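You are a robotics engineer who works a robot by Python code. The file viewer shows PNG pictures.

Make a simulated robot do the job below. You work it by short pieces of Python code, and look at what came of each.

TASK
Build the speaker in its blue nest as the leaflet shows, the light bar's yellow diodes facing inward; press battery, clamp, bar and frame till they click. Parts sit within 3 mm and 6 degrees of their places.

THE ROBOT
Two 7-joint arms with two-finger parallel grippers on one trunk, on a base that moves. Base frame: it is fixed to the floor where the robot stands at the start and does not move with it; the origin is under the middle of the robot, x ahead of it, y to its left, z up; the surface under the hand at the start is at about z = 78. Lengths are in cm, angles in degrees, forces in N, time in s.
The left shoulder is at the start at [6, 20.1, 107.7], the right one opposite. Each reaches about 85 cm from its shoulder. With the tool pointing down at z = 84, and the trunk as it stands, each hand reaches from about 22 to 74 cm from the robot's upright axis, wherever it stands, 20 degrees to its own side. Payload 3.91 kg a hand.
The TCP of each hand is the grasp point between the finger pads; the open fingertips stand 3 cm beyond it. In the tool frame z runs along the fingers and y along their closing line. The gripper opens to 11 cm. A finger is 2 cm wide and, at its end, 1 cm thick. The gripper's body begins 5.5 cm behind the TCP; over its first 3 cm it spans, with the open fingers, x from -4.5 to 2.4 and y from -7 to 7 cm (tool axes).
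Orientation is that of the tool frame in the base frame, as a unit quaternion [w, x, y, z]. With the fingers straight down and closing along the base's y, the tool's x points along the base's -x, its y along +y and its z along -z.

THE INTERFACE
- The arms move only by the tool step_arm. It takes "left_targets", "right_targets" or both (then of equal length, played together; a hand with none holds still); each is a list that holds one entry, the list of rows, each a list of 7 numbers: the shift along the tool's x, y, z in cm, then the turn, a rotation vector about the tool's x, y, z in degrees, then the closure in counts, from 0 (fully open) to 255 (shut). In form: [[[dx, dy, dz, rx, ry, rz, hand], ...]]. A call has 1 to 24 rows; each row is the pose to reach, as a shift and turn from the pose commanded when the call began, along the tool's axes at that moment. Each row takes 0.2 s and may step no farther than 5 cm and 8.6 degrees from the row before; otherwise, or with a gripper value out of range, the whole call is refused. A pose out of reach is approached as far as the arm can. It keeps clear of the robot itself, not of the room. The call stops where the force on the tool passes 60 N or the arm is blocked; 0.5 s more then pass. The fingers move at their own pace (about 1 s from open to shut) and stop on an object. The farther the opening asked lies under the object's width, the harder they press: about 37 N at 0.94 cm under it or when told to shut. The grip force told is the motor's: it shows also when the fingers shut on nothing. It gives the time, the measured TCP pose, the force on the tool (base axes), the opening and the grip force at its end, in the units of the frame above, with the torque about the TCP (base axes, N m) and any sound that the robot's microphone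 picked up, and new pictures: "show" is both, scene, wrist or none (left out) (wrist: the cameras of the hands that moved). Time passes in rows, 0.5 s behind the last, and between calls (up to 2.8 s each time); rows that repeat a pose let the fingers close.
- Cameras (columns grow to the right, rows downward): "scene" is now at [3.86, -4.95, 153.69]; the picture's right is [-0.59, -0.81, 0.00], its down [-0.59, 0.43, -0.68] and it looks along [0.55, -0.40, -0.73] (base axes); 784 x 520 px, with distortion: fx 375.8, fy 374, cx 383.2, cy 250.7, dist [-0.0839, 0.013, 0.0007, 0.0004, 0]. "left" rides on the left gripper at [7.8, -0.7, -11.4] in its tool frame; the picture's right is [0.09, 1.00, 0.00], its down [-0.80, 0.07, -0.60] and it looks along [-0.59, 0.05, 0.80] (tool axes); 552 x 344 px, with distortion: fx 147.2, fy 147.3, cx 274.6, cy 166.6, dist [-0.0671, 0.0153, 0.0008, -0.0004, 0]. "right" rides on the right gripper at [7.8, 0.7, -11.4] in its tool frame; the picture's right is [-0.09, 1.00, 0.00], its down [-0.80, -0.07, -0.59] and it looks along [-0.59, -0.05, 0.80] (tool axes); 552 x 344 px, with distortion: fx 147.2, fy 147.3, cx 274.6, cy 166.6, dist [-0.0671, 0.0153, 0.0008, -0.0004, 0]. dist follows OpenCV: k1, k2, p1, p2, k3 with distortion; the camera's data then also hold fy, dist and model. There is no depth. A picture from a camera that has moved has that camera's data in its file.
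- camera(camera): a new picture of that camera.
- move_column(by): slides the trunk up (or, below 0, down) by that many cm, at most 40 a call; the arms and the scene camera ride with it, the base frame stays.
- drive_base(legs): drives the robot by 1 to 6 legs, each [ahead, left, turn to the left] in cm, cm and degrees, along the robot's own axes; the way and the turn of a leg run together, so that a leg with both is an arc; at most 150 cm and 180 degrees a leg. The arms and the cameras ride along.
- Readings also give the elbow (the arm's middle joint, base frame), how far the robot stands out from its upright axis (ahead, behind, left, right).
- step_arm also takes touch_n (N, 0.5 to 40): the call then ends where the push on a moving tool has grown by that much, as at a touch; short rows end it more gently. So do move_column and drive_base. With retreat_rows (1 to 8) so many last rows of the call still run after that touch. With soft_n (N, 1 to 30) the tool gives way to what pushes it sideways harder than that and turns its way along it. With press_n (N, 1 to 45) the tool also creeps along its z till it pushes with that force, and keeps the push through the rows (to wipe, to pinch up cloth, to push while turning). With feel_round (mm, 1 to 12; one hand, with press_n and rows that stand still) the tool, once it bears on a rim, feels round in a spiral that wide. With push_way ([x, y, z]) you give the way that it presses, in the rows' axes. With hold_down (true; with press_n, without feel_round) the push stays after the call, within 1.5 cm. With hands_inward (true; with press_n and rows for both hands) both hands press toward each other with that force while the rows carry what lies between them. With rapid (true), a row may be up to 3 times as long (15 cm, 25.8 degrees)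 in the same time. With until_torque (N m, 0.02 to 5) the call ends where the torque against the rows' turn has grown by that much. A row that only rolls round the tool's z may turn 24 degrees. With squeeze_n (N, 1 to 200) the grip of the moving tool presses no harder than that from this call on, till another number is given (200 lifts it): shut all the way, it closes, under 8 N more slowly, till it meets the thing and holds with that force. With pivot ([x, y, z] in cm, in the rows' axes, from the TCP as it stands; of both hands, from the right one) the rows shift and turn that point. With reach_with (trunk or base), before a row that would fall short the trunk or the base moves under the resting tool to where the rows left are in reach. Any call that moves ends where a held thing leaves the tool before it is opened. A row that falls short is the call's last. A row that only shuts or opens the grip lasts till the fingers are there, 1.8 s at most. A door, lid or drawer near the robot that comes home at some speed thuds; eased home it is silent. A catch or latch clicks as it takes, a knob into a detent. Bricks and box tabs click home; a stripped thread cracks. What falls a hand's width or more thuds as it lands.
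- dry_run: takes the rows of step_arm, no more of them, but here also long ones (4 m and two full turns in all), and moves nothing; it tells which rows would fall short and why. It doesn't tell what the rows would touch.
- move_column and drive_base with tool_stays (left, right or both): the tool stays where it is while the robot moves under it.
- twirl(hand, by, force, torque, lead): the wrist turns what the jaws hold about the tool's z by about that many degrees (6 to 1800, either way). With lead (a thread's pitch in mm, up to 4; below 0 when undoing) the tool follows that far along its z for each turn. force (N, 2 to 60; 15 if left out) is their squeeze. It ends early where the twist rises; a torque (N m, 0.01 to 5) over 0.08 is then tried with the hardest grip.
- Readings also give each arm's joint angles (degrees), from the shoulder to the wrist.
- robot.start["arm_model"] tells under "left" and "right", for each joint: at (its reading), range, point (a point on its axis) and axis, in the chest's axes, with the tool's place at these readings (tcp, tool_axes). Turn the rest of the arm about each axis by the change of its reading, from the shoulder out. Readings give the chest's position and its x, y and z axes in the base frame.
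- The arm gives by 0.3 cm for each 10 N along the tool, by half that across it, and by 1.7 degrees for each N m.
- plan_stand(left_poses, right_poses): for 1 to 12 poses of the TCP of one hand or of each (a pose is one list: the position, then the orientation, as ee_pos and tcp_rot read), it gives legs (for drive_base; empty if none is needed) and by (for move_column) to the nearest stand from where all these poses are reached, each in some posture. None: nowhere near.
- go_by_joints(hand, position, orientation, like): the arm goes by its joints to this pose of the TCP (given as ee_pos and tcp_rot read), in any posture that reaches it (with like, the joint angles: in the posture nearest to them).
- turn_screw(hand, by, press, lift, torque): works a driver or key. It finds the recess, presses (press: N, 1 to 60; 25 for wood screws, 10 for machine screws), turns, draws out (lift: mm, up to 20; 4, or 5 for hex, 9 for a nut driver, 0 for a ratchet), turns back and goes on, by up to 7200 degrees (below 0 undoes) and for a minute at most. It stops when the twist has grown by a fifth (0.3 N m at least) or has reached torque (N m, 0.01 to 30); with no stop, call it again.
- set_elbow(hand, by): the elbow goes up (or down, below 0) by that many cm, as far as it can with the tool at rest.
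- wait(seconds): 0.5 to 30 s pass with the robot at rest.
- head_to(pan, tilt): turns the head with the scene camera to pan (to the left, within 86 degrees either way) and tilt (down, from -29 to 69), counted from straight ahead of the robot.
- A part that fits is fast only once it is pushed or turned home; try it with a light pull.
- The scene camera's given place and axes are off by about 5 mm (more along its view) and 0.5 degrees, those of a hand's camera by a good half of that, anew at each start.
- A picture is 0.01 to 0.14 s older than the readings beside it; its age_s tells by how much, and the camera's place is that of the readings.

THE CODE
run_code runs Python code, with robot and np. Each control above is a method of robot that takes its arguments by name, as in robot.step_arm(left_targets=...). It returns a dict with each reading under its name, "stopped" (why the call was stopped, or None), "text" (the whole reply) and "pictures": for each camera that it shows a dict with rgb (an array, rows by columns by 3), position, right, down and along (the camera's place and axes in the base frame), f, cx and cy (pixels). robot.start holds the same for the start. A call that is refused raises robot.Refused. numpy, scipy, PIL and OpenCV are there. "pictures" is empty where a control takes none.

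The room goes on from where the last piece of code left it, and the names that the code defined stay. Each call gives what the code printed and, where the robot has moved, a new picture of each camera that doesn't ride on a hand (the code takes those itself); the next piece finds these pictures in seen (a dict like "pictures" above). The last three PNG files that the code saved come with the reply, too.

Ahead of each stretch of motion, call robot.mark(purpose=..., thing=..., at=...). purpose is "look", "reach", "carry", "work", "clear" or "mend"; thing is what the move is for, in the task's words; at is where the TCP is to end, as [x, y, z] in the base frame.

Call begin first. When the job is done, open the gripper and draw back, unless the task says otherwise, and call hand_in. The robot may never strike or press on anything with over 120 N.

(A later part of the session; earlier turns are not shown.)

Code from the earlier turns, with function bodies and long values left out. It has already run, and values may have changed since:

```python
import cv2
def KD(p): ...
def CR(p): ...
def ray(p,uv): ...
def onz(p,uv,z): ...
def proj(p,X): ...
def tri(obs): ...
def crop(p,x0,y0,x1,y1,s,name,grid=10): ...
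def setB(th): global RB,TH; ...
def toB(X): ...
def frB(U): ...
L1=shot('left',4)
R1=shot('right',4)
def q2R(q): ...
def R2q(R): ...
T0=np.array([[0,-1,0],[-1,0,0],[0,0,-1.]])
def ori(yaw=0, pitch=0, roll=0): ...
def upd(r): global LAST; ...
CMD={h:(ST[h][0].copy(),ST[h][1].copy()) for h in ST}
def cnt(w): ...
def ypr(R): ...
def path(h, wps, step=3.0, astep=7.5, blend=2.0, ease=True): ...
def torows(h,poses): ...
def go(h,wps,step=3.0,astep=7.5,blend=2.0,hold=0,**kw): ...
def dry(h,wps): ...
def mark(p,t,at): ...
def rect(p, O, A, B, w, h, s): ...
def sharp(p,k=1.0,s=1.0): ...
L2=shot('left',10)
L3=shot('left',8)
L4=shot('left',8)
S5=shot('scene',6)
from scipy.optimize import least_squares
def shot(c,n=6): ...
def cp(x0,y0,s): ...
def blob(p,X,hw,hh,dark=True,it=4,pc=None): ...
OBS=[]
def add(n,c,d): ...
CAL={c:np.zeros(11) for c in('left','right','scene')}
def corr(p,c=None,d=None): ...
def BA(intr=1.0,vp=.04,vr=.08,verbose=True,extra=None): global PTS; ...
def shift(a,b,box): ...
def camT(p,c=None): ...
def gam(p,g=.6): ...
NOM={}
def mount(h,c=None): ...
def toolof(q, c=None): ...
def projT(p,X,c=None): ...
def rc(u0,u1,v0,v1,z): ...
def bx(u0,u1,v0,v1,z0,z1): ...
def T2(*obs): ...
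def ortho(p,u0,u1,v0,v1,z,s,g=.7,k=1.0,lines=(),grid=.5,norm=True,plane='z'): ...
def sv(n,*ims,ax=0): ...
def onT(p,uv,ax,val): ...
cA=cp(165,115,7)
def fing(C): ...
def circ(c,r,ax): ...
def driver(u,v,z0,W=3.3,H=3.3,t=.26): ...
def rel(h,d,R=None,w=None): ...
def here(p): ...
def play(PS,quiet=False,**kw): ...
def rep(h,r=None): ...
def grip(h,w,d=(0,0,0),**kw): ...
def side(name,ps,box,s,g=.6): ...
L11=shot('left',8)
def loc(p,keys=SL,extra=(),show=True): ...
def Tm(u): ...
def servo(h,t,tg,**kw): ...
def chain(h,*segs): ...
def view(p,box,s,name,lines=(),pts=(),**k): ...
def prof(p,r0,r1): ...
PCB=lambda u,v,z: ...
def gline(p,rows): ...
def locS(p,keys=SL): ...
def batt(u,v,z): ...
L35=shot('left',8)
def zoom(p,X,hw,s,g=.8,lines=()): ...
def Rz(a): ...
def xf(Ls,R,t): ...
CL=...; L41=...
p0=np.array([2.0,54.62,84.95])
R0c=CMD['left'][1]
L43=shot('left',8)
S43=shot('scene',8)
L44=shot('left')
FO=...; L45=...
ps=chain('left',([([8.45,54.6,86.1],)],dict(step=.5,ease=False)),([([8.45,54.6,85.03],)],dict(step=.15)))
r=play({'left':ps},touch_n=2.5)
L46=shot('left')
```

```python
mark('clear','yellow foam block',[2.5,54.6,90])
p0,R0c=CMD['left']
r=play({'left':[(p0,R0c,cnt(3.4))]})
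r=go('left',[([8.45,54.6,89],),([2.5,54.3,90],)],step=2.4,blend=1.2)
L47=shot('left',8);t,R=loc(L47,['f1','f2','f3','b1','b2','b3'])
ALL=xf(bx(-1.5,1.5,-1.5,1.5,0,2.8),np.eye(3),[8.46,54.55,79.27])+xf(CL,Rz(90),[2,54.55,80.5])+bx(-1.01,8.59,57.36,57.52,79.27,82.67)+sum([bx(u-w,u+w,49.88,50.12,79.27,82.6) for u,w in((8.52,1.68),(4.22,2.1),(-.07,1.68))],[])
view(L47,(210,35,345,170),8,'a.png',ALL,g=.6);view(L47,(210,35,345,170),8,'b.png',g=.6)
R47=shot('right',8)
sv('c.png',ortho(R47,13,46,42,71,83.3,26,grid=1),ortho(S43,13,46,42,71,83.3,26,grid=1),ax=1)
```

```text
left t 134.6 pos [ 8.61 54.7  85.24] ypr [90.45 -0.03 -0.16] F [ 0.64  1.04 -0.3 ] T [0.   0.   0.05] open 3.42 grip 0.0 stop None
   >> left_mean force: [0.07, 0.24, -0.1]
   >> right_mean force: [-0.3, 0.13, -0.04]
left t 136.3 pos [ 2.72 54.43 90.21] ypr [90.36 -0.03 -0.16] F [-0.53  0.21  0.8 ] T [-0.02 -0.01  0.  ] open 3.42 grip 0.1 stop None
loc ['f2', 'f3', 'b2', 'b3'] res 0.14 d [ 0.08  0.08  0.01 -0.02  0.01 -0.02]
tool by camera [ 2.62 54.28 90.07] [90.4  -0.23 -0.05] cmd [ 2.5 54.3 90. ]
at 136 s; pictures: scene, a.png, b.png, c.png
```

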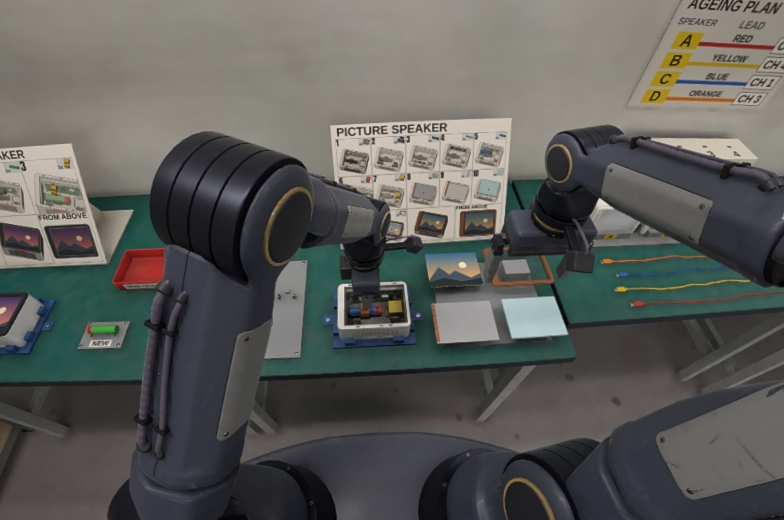

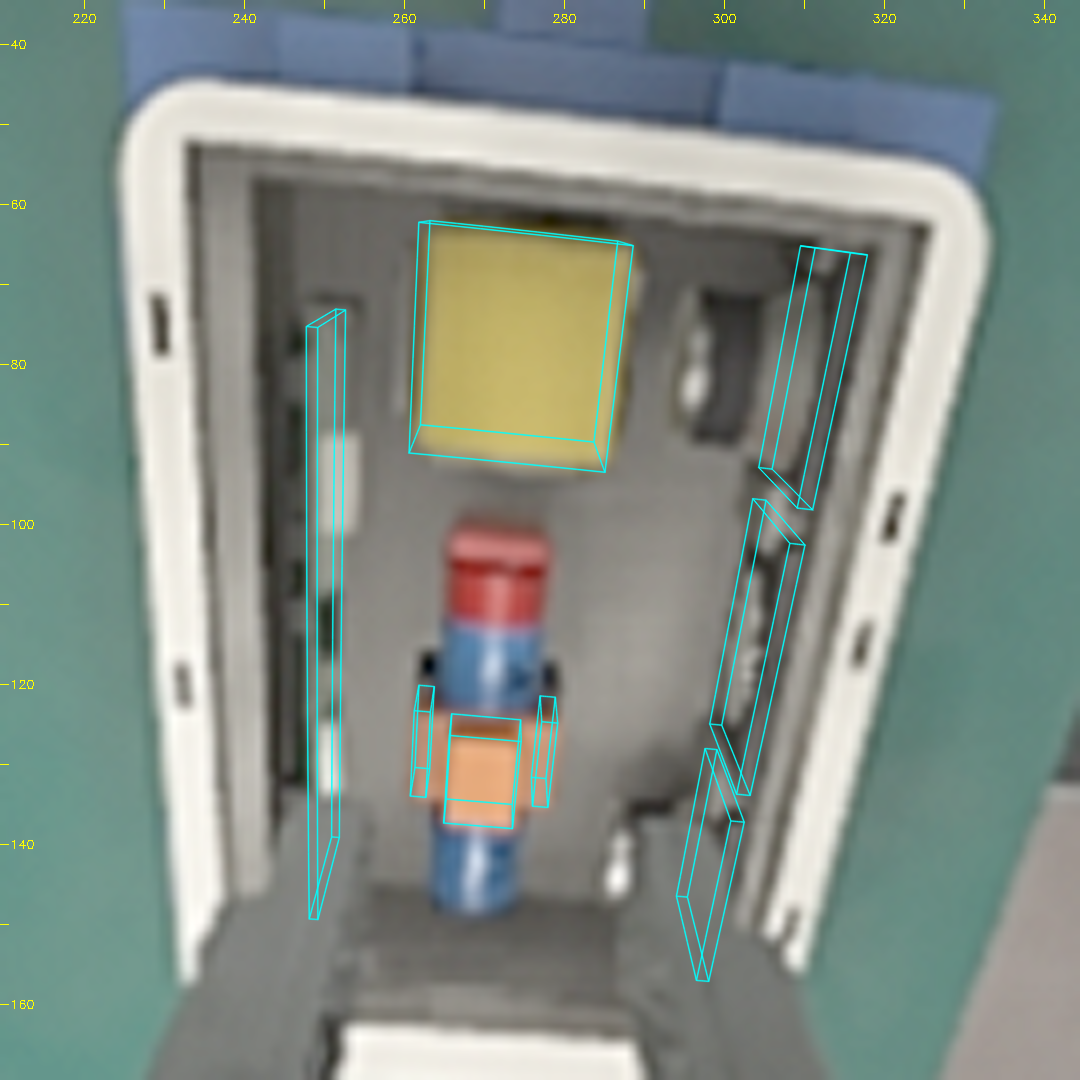

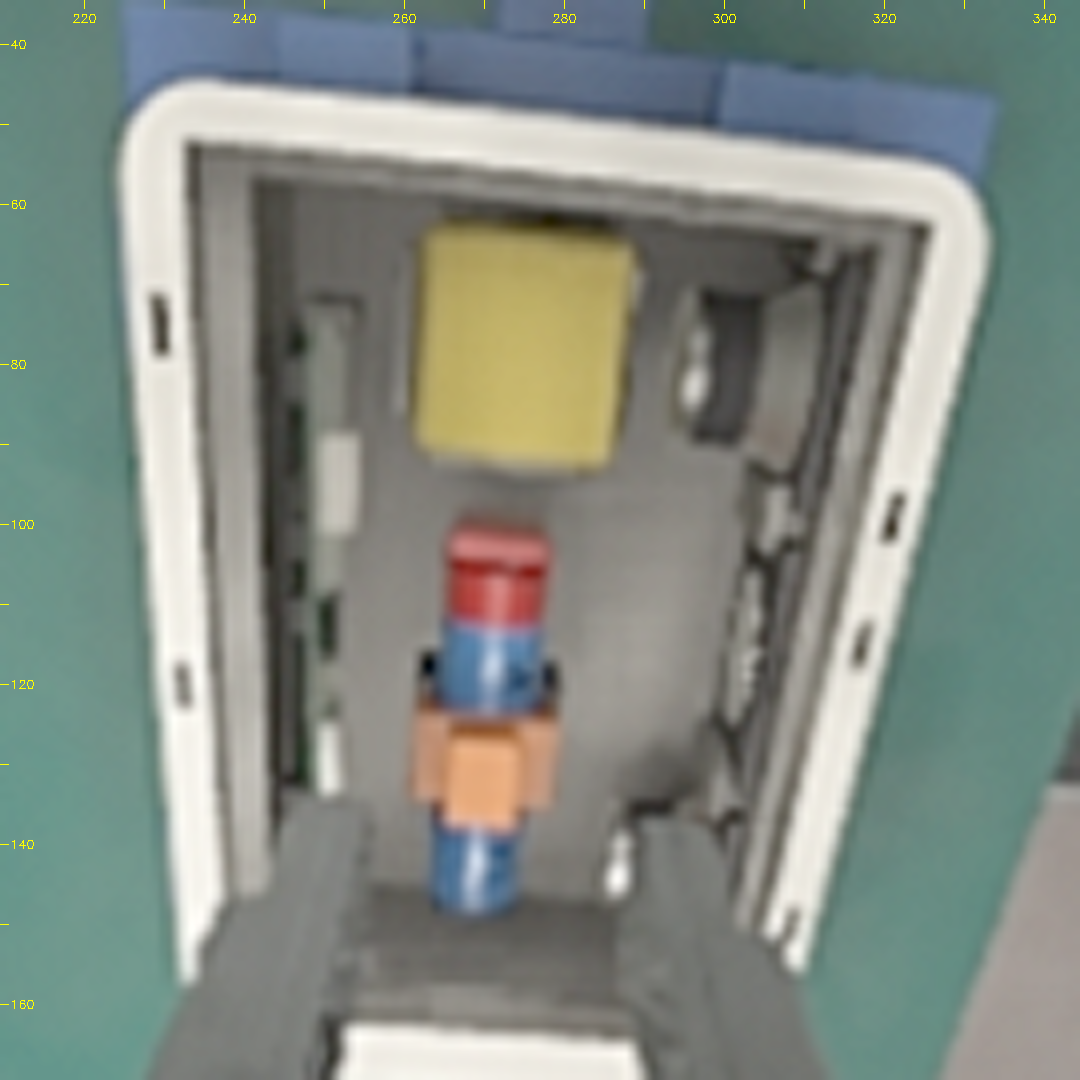

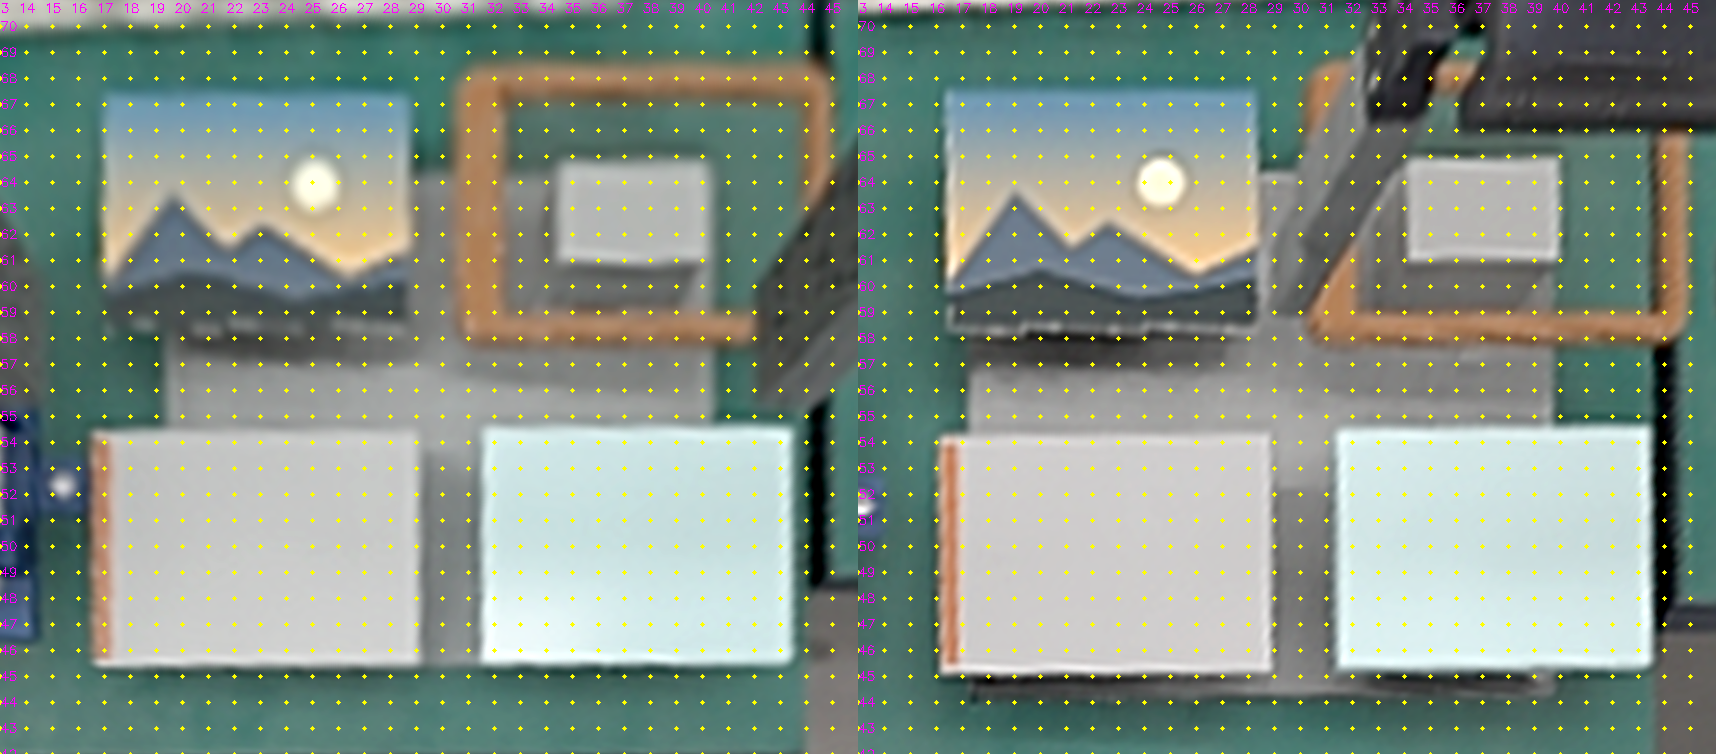

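```python
rep('right');print(CMD['right'][0],ypr(CMD['right'][1]))
mark('reach','grey plate',[22.6,49.8,86])
pl=path('left',[([-10,54.3,90.5],ori(45)),([-22.1,54.2,88],ori(0)),([-22.1,54.2,84.5],ori(0),2.5)],step=3,astep=8.4,blend=2.5)
pr=path('right',[([22.6,49.8,92],ori(90)),([22.6,49.8,88.3],)],step=2.5,astep=8.0,blend=2)
r=play({'left':pl,'right':pr+[pr[-1]]})
R48=shot('right',8);L48=shot('left',8);S48=shot('scene',8);here(R48);here(L48)
view(R48,(130,0,450,210),5,'a.png',g=.7);view(L48,(130,0,450,210),5,'b.png',g=.7)
```

```text
right t 136.3 pos [ 27.92  46.93 106.87] ypr [ 0.02 -0.14 -0.09] F [0.32 0.03 0.2 ] T [-0.02  0.02  0.  ] open 11.02 grip 0.0 stop None
[ 27.98  46.95 106.98] [ 0.13 -0.14 -0.09]
left t 140.0 pos [-22.1   54.18  84.52] ypr [ 0.13 -0.2   0.16] F [-1.12 -0.7  -0.1 ] T [ 0.01  0.03 -0.01] open 2.55 grip 0.0 stop None
right t 140.0 pos [22.51 49.66 88.35] ypr [90.04 -0.13  0.19] F [0.56 0.46 0.5 ] T [-0.06  0.01  0.02] open 11.02 grip 0.0 stop None
tool by camera [22.38 49.46 88.33] [90.01 -0.36  0.26] cmd [22.6 49.8 88.3]
tool by camera [-22.04  54.11  84.36] [-0.07 -0.27  0.31] cmd [-22.1  54.2  84.5]
at 140 s; pictures: scene, a.png, b.png
```

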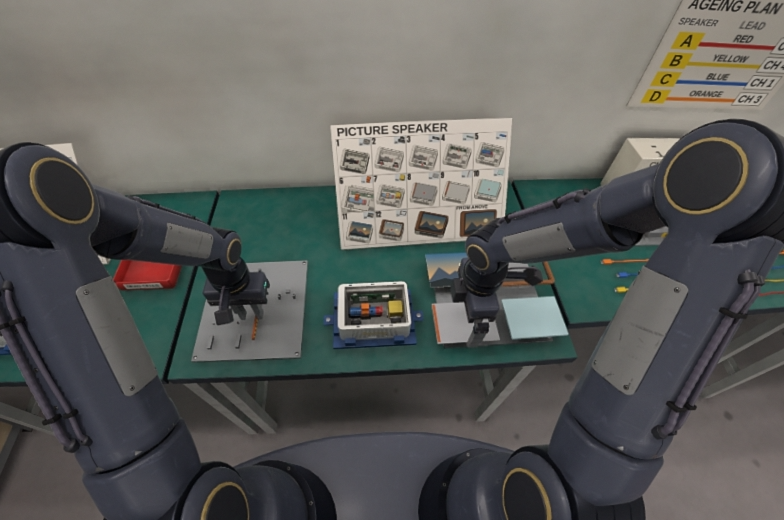

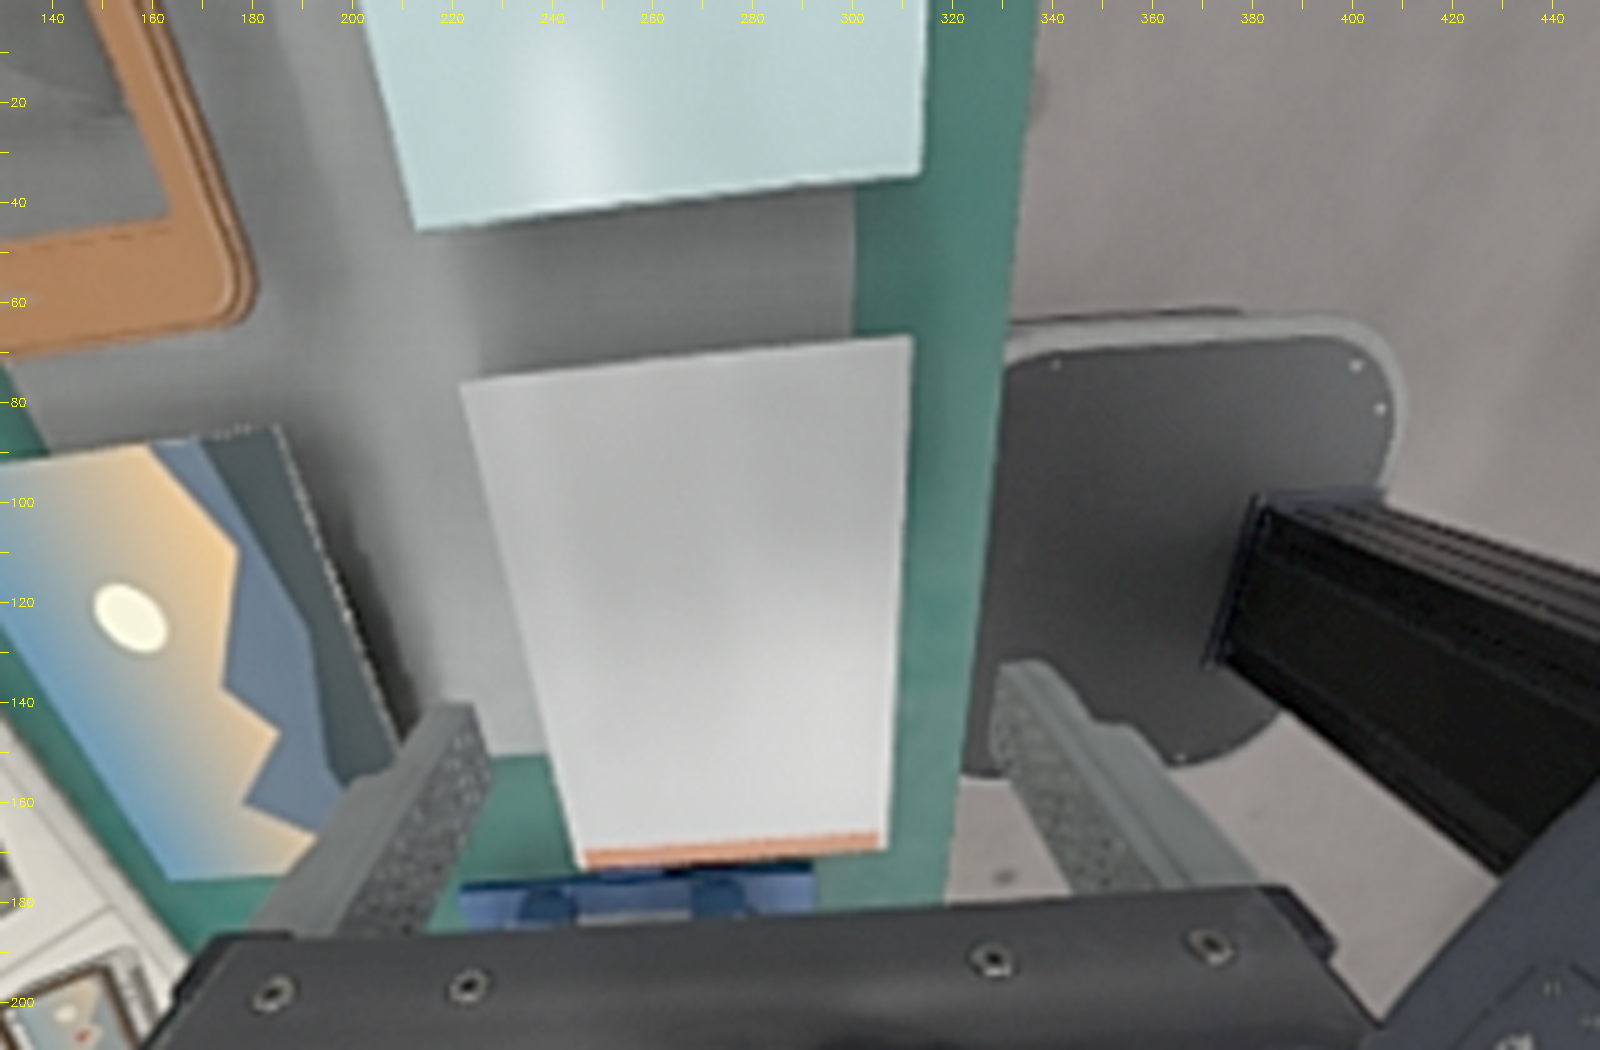

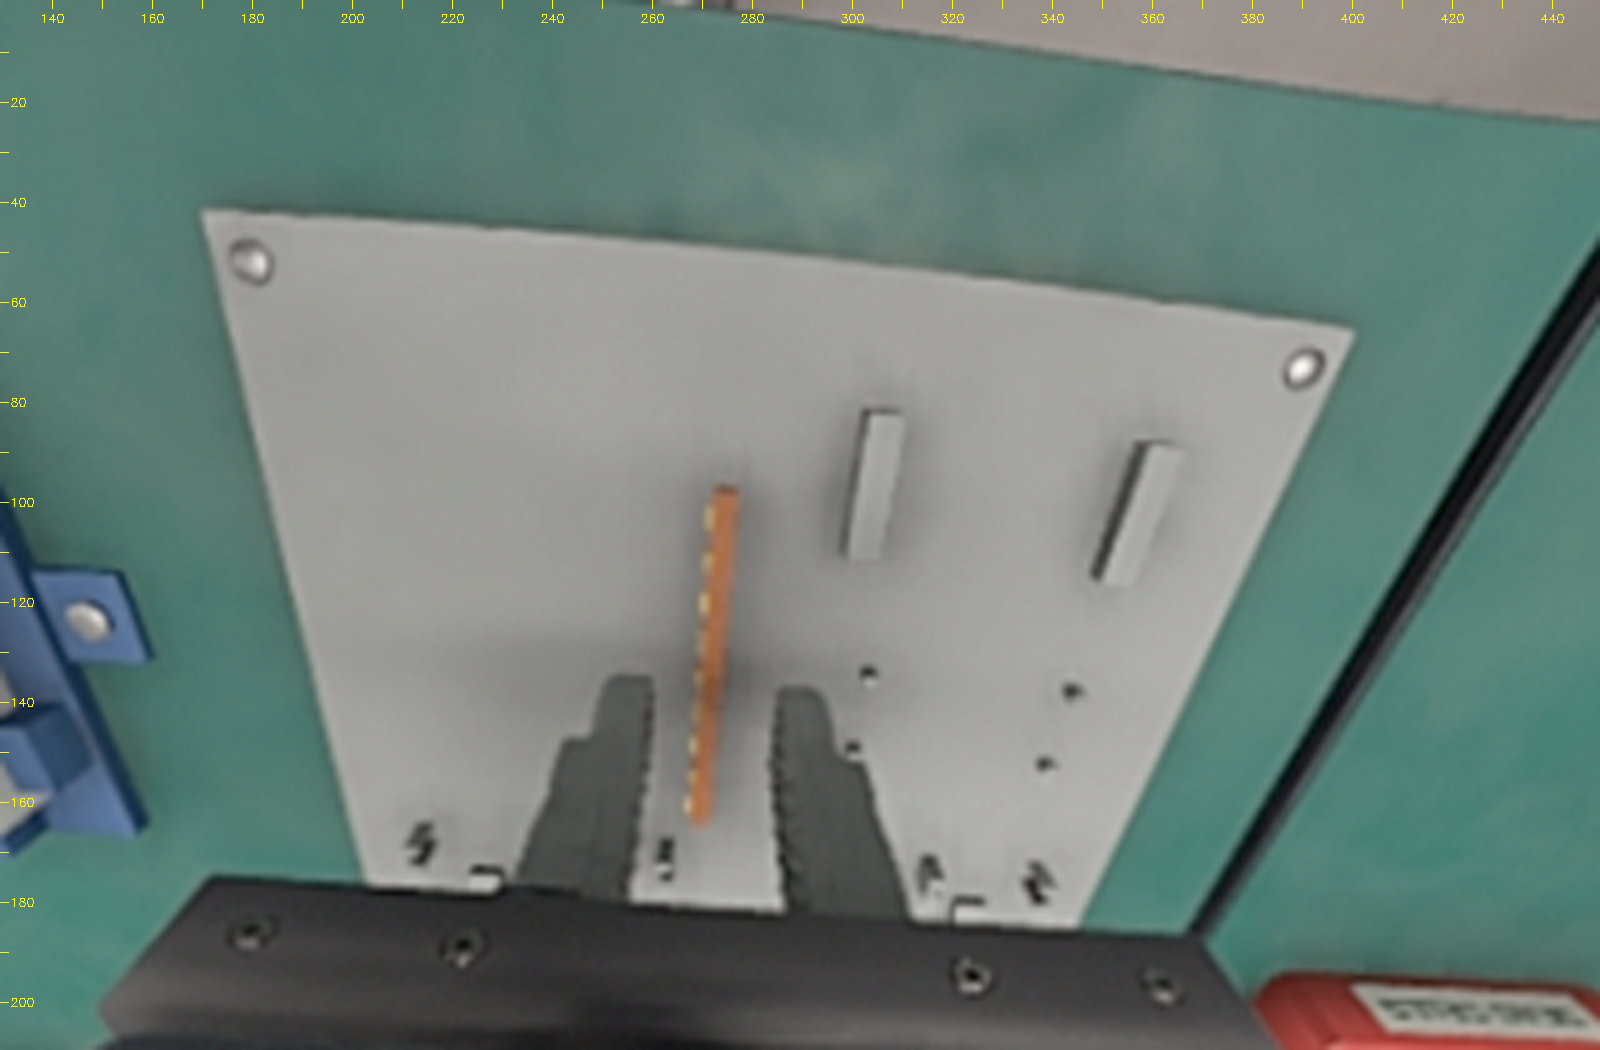

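```python
c5x=cp(130,0,5)
SCW=onT(L48,[c5x(*a) for a in [(249,932),(462,947),(972,975),(1163,986)]],0,2.3);print(SCW)
FG=onT(L2,[cA(*a) for a in [(384,121),(213,210),(1120,180),(1275,285)]],0,1);print(FG)
A=np.array(gam(sharp(R48),.6)['rgb'])
crop(gam(sharp(R48),.6),170,120,390,210,7,'a.png');crop(gam(sharp(R47),.6),170,120,390,210,7,'b.png');crop(gam(sharp(L2),.6),165,120,385,210,7,'c.png')
print(onT(R48,[c5x(*a) for a in [(274,995),(469,986),(993,959),(1212,945)]],0,2.3));print(mount('right')[0])
```

```text
[[ 2.3  -4.67 -6.47]
 [ 2.3  -2.56 -6.48]
 [ 2.3   2.54 -6.46]
 [ 2.3   4.62 -6.49]]
[[ 1.   -5.57  2.77]
 [ 1.   -6.87 -0.16]
 [ 1.    5.6   2.69]
 [ 1.    6.94 -0.12]]
[[ 2.3  -4.63 -6.31]
 [ 2.3  -2.53 -6.31]
 [ 2.3   2.61 -6.35]
 [ 2.3   4.73 -6.36]]
[  7.63   0.49 -11.24]
at 140 s; pictures: a.png, b.png, c.png
```

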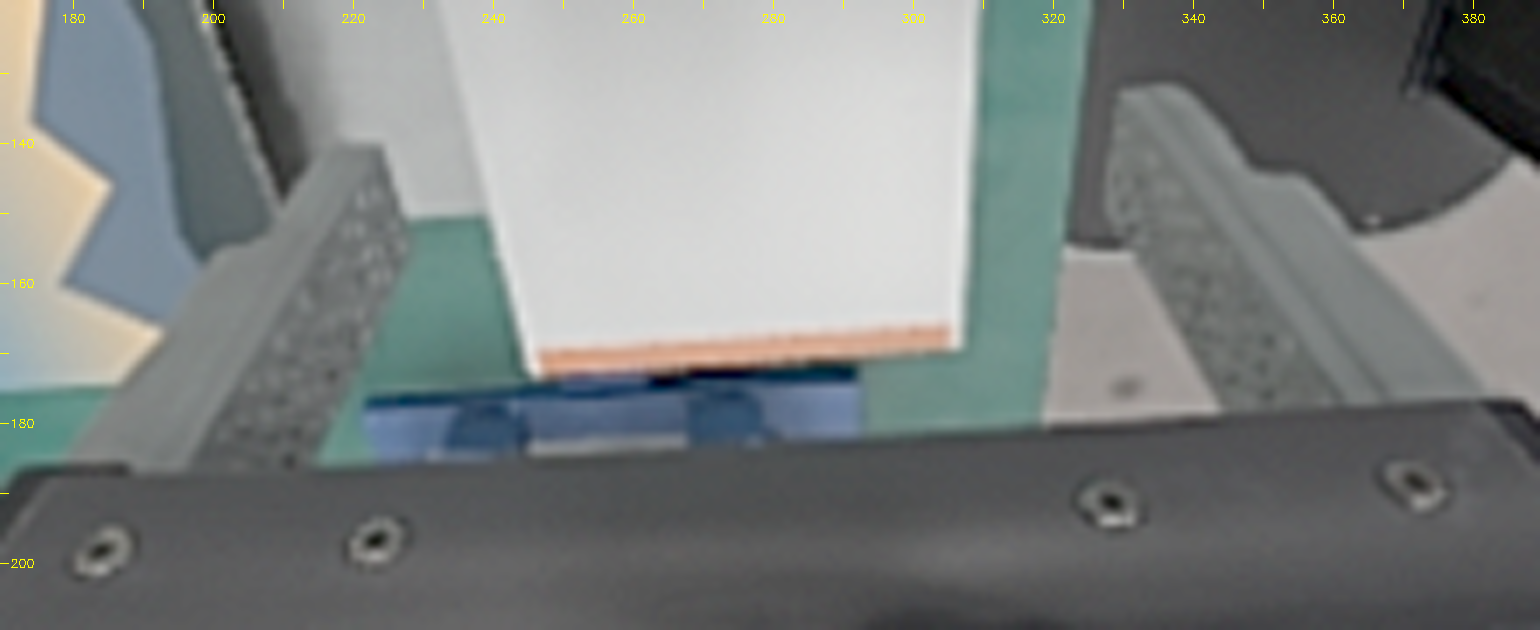

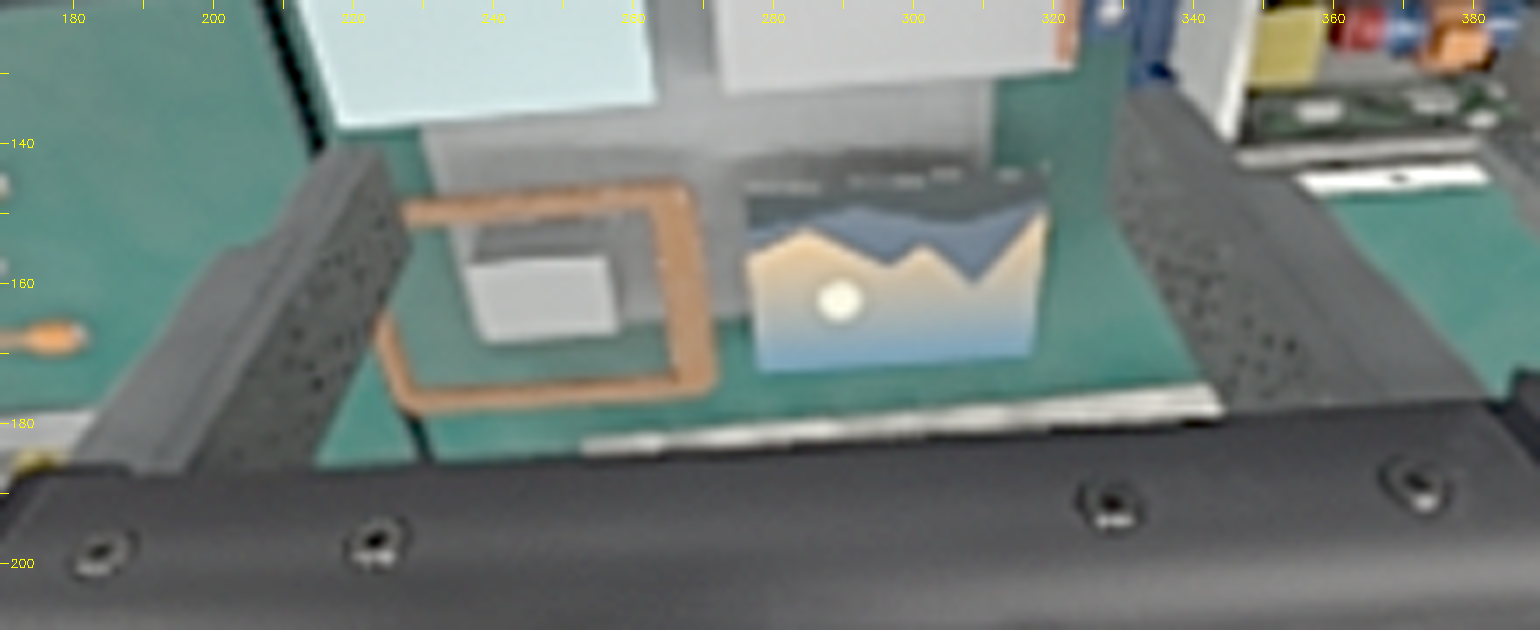

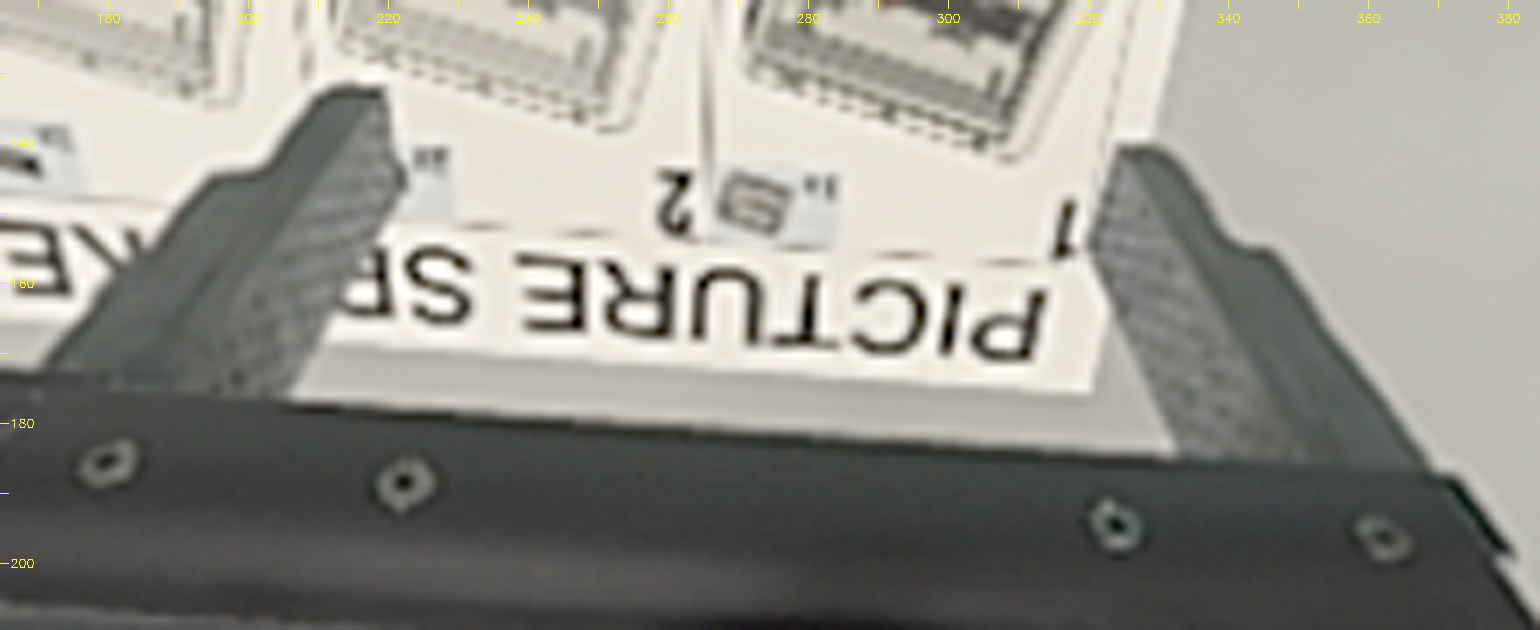

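```python
cr=cp(170,120,7);cl=cp(165,120,7)
SCW=onT(L2,[cl(*a) for a in [(108,462),(405,482),(1116,524),(1383,537)]],0,2.3)
FG=onT(L2,[cl(*a) for a in [(385,86),(212,175),(1120,145),(1274,250)]],0,1)
XT=np.r_[SCW,FG];UT=np.array([cr(*a) for a in [(102,551),(376,540),(1111,503),(1417,483),(381,144),(220,250),(1117,87),(1305,175)]])
def fR(x):
    c=np.r_[x[:9],0,0];d=x[9:]
    e1=(projT(R48,XT,c)-UT)/np.array([.15]*4+[.35]*4)[:,None]
    ob=[(PTS[k],uv) for n,k,uv in OBS if n=='R1' and k in PTS]
    e2=(proj(corr(R1,c,d),frB(np.array([o[0] for o in ob])))-np.array([o[1] for o in ob]))/.4
    return np.r_[e1.ravel(),e2.ravel(),x[:9]/np.array([.2]*3+[.25]*3+[.003,.8,.8]),d/.1]
s=least_squares(fR,np.r_[CAL['right'][:9],np.zeros(6)]);print(s.x.round(3).tolist(),s.fun[:16])
CAL['right']=np.r_[s.x[:9],0,0];R1['d']=s.x[9:];print(mount('right')[0]);here(R48)
def edge(p,A,B,n=12,hw=2.5,q=None):
    q=q or corr(p);A=np.array(A,float);B=np.array(B,float)
    lin=(p['rgb'].astype(np.float32)/255)**2.2;out=[]
    for t in (np.arange(n)+.5)/n:
        c=proj(q,frB(A+(B-A)*(t+np.linspace(-.45,.45,7)/n)[:,None]));d=c[-1]-c[0];d/=np.linalg.norm(d);nn=np.array([-d[1],d[0]])
        if c.min()<3 or c[:,0].max()>p['rgb'].shape[1]-4: continue
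        o=0
        for it in range(3):
            s_=np.linspace(-hw,hw,41)+o;uv=(c[:,None]+s_[None,:,None]*nn).astype(np.float32)
            pr=cv2.remap(lin,uv[...,0],uv[...,1],cv2.INTER_CUBIC).mean(0);pr=np.clip(pr,1e-4,None)**EG
            g=np.linalg.norm(np.diff(pr,axis=0),axis=1);w=np.clip(g-.4*g.max(),0,None);o=(w*(s_[1:]+s_[:-1])/2).sum()/w.sum()
        out.append(c[3]+o*nn)
    return np.array(out).reshape(-1,2)
EG=.6
def corners(x):
    u,v,z,a,W,H=x;return np.array([[-W/2,-H/2,0],[W/2,-H/2,0],[W/2,H/2,0],[-W/2,H/2,0]])@Rz(a).T+[u,v,z]
def edist(q,A,B,uv):
    o=toB(q['position']);n=np.cross(A-o,B-o);n/=np.linalg.norm(n);return toB(ray(q,uv))@n*q['f']
def fitrect(views,x0,fix=(),rng=(.08,.92),show=True):
    x0=np.array(x0,float);x=x0.copy()
    for it in range(3):
        C=corners(x);E=[]
        for p,sides in views:
            q=corr(p)
            for sd in sides:
                i,a,b=(sd,)+rng if isinstance(sd,int) else sd
                A,B=C[i],C[(i+1)%4];e=edge(p,A+(B-A)*a,A+(B-A)*b,max(3,int(12*(b-a))),3 if it==0 else 2,q)
                if len(e):E.append((q,i,e))
        def f(x):
            C=corners(x);return np.r_[np.concatenate([edist(q,C[i],C[(i+1)%4],e) for q,i,e in E])/.15,(x-x0)/np.array([1e-3 if k in fix else 3 for k in range(6)])]
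        s=least_squares(f,x,loss='soft_l1');x=s.x
    if show: print('rect',x,'rms',np.sqrt(np.mean((s.fun[:-6]*.15)**2)).round(2))
    return x
A4=[0,1,2,3]
for nm,x0 in [('grey',[22.6,49.8,83.1,0,12.6,9.0]),('cyan',[37.5,49.9,83.4,0,12,9.0]),('pic',[22.6,62.9,83.1,0,12,9.0])]:
    print(nm)
    fitrect([(S5,A4),(R1,A4),(L1,A4 if nm!='pic' else [0,1])],x0)
    for p in (S5,R1): fitrect([(p,A4)],x0,fix=[5])
fitrect([(R48,[0,1,2])],[22.6,49.8,83.1,0,12.6,9.0],fix=[4,5]);fitrect([(R48,A4)],[22.6,49.8,83.1,0,12.6,9.0],fix=[5]);fitrect([(R48,A4),(S5,A4),(R1,A4)],[22.6,49.8,83.1,0,12.6,9.0])
print('well');
for p,sd in ((L3,[0,1,2,3]),(L4,A4),(L11,[(0,.05,.7),2,3,(1,.5,.95)]),(L35,[0,1,2])): fitrect([(p,sd)],[4.17,54.11,84.18,.2,12.8,9.2],fix=[2])
```

```text
[-0.235, 0.096, 0.221, 0.042, -0.007, -0.49, 0.0, 0.0, -1.454, -0.076, -0.053, -0.045, 0.089, 0.062, -0.012] [-1.36  0.74  1.21  0.13  0.53 -0.83 -0.89 -0.4  -0.   -1.09  0.16  1.12  3.94  1.07 -1.92  0.95]
[  7.61   0.43 -11.28]
tool by camera [22.38 49.46 88.33] [90.01 -0.36  0.26] cmd [22.6 49.8 88.3]
grey
rect [22.81 50.25 82.24  0.27 12.95  9.3 ] rms 0.17
rect [22.15 48.99 84.7   0.31 12.5   9.  ] rms 0.1
rect [23.   49.88 83.6   0.19 12.39  9.  ] rms 0.16
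cyan
rect [37.9  50.35 82.48  0.29 12.25  9.35] rms 0.13
rect [36.59 48.98 85.18  0.38 11.76  9.  ] rms 0.09
rect [37.47 49.93 83.93  0.13 11.76  9.  ] rms 0.09
pic
rect [22.74 63.81 82.06  0.5  12.21  9.33] rms 0.64
rect [21.88 61.51 85.27  0.76 11.65  9.  ] rms 0.23
rect [23.53 58.93 88.38  0.09 10.06  9.  ] rms 0.77
rect [22.85 50.04 82.85  0.1  12.6   9.  ] rms 0.1
rect [22.82 50.04 82.85  0.12 12.65  9.  ] rms 0.11
rect [22.73 50.07 82.6   0.13 12.85  9.17] rms 0.31
well
rect [ 4.19 54.14 84.18  0.26 12.91  9.31] rms 0.09
rect [ 4.17 54.15 84.18  0.29 12.87  9.3 ] rms 0.09
rect [ 4.19 54.13 84.18  0.19 12.91  9.31] rms 0.06
rect [ 4.22 54.15 84.18  0.19 12.83  9.29] rms 0.04
at 140 s; pictures: none, as the robot has not moved
```

```python
x0=[22.75,50.07,82.55,.13,12.8,9.15]
G=fitrect([(L3,A4),(L45,[3]),(L46,[3]),(S5,A4)],x0)
G=fitrect([(L3,A4),(L4,[2,3]),(L45,[3]),(L46,[3]),(S5,A4),(L1,A4)],x0)
fitrect([(L3,A4),(L4,[2,3]),(L45,[3]),(L46,[3]),(S5,A4),(L1,A4),(R48,[0,1,2])],x0)
fitrect([(R48,[0,1,2])],G,fix=[4,5])
CY=fitrect([(L3,A4),(S5,A4),(L1,A4),(R1,A4),(R48,[3,(0,.02,.2),(2,.8,.98)])],[37.85,50.2,82.7,.2,12.1,9.15])
PI=fitrect([(L3,[1,2,3]),(L4,[1,2,3]),(S5,[1,2,3]),(R1,[1,2,3]),(R48,[1,2])],[22.8,63.3,82.5,.2,12.1,9.15],fix=[5])
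LL=[np.r_[corners(x),corners(x)[:1]].tolist() for x in (G,CY,PI)]
view(L3,(0,0,220,180),7,'a.png',LL);view(L45,(150,0,400,180),5,'b.png',LL)
```

```text
rect [22.76 50.15 82.4   0.29 12.95  9.32] rms 0.11
rect [22.77 50.19 82.34  0.25 12.97  9.28] rms 0.14
rect [22.71 50.13 82.42  0.23 12.86  9.33] rms 0.29
rect [22.64 50.07 82.32  0.1  12.97  9.28] rms 0.1
rect [37.8  50.27 82.66  0.54 12.23  9.29] rms 0.26
rect [22.68 63.74 82.21  0.28 12.16  9.15] rms 0.52
code14:24: RuntimeWarning: invalid value encountered in cast
  uv=(P_(Ld)-[x0,y0]+.5)*s-.5;cv2.polylines(a,[np.round(uv*16).astype(np.int32)],False,col,1,cv2.LINE_AA,4)
at 140 s; pictures: a.png, b.png
```

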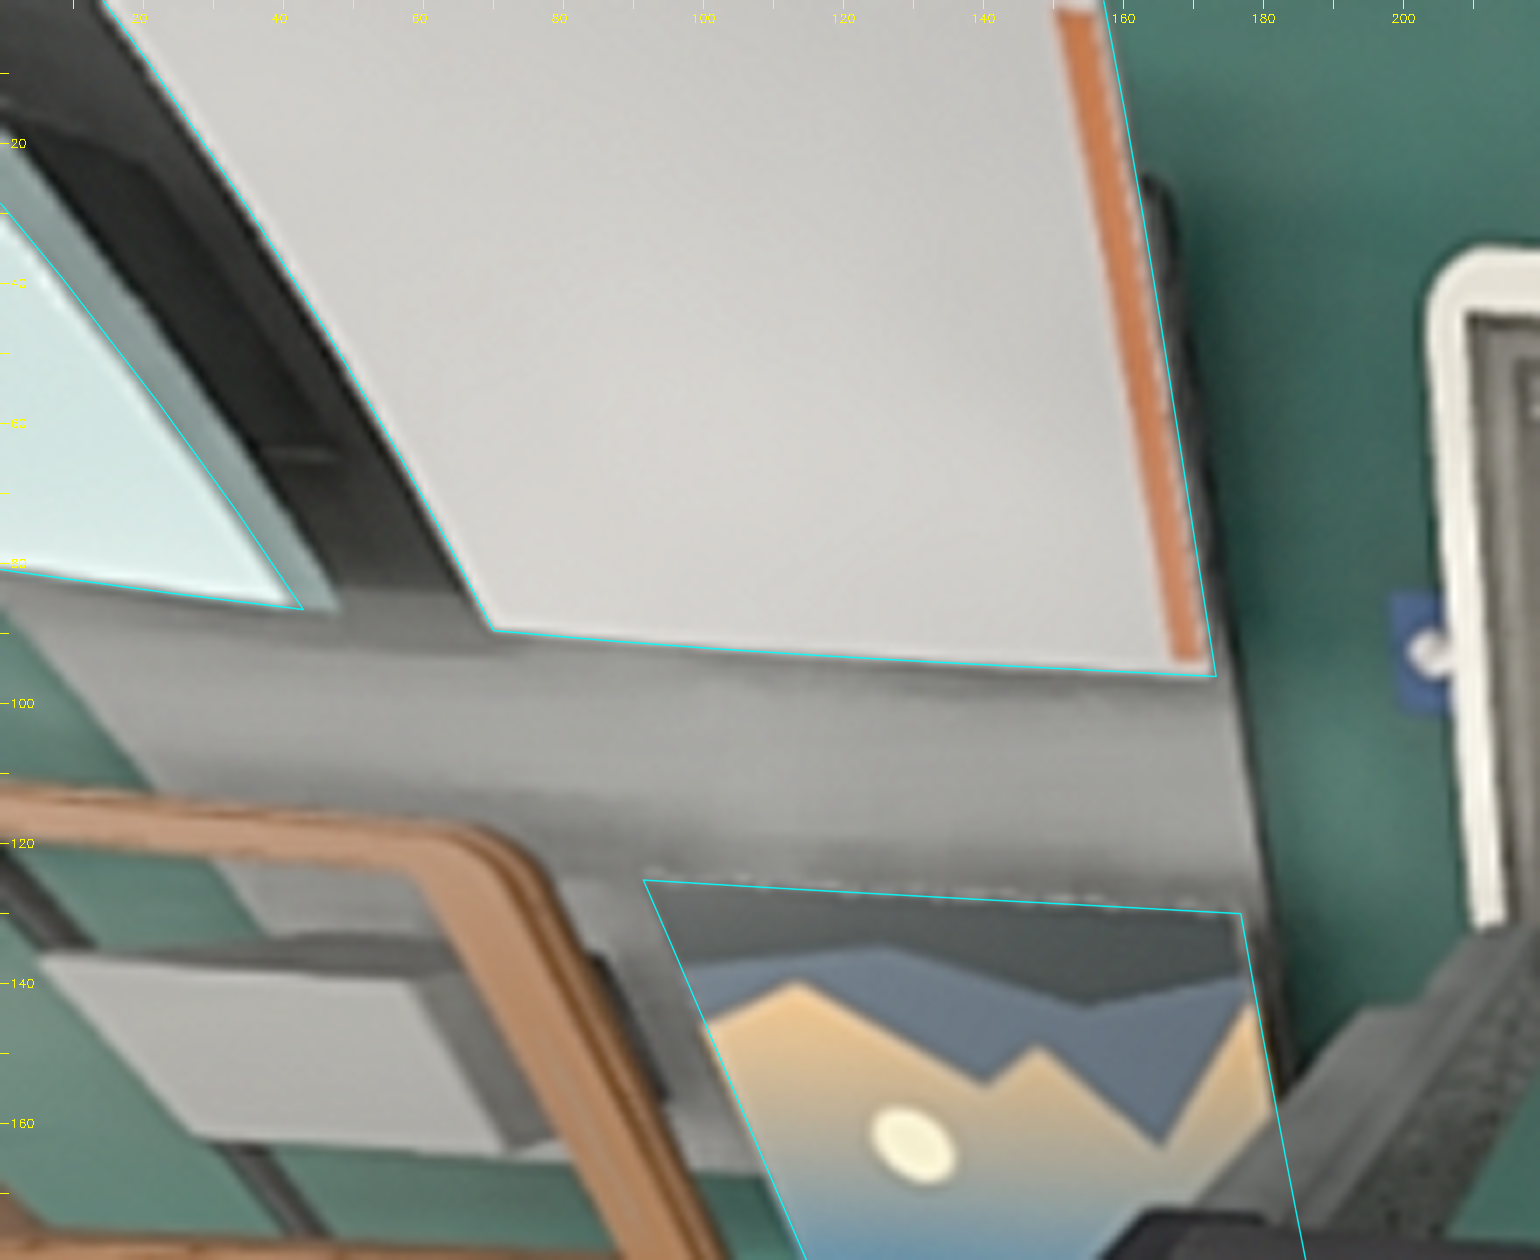

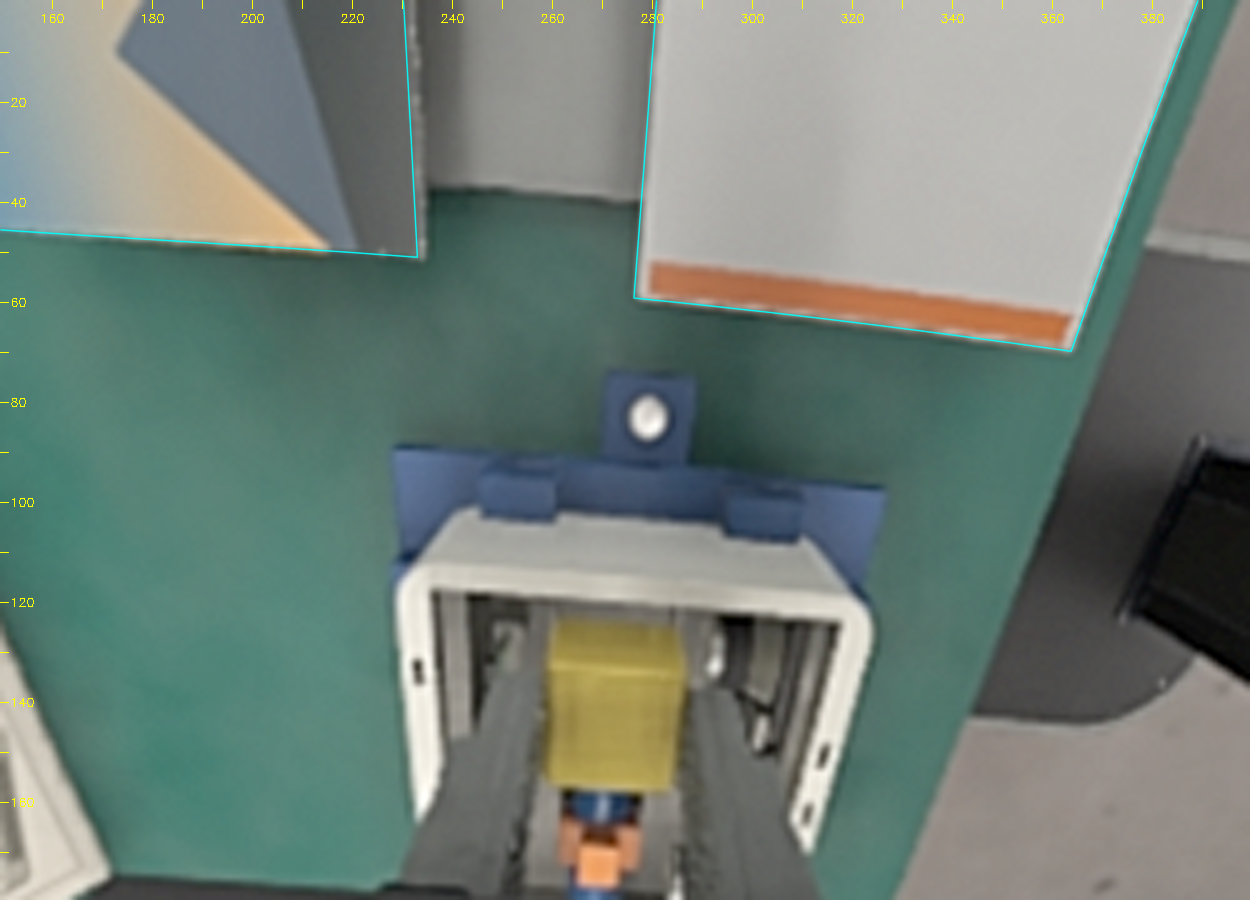

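```python
mark('reach','grey plate',[22.8,50.22,85.1])
r=go('right',[([22.8,50.22,86.3],ori(90.15),10.4),([22.8,50.22,85.1],)],step=.55,blend=.5,touch_n=3)
r=grip('right',0,squeeze_n=18)
R49=shot('right',8);t,R=here(R49)
def inhand(p,x0,sides,fix):
    # fit a rectangle that lies square to the tool's z; result in a frame u=-y_tool.. (x_tool, -y_tool, -z_tool)
    q=dict(p);q['d']=np.zeros(6);tn,Rn=NOM[p['cam']];F=np.diag([1,-1,-1.])
    q['position']=frB(F@tn);q['right'],q['down'],q['along']=(RB@F@Rn).T
    x=fitrect([(q,sides)],x0,fix=fix);return x,q
SD=[(0,.7,.97),1,(2,.03,.3),(0,.03,.25),(2,.75,.97)]
x,q=inhand(R49,[0,0,-2.55,0,12.9,9.28],SD,[4,5])
LL=[np.r_[corners(x),corners(x)[:1]].tolist()]
view(q,(190,55,360,195),8,'a.png',LL)
```

```text
right t 141.9 pos [22.58 50.2  85.22] ypr [89.94 -0.    0.  ] F [0.33 0.25 0.2 ] T [ 0.01 -0.02  0.01] open 10.5 grip 0.1 stop None
right t 143.2 pos [22.55 50.17 85.24] ypr [89.94 -0.13 -0.22] F [ 0.13 -0.81  0.4 ] T [-0.02 -0.03 -0.01] open 9.18 grip 16.4 stop None
   >> left_mean force: [0.13, 0.03, 0.2]
   >> right_mean force: [0.05, -0.12, 0.17]
tool by camera [22.63 50.05 84.9 ] [89.86 -0.35 -0.01] cmd [22.8  50.22 85.1 ]
rect [ 0.1   0.01 -2.74  0.14 12.9   9.28] rms 0.15
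at 143 s; pictures: scene, a.png
```

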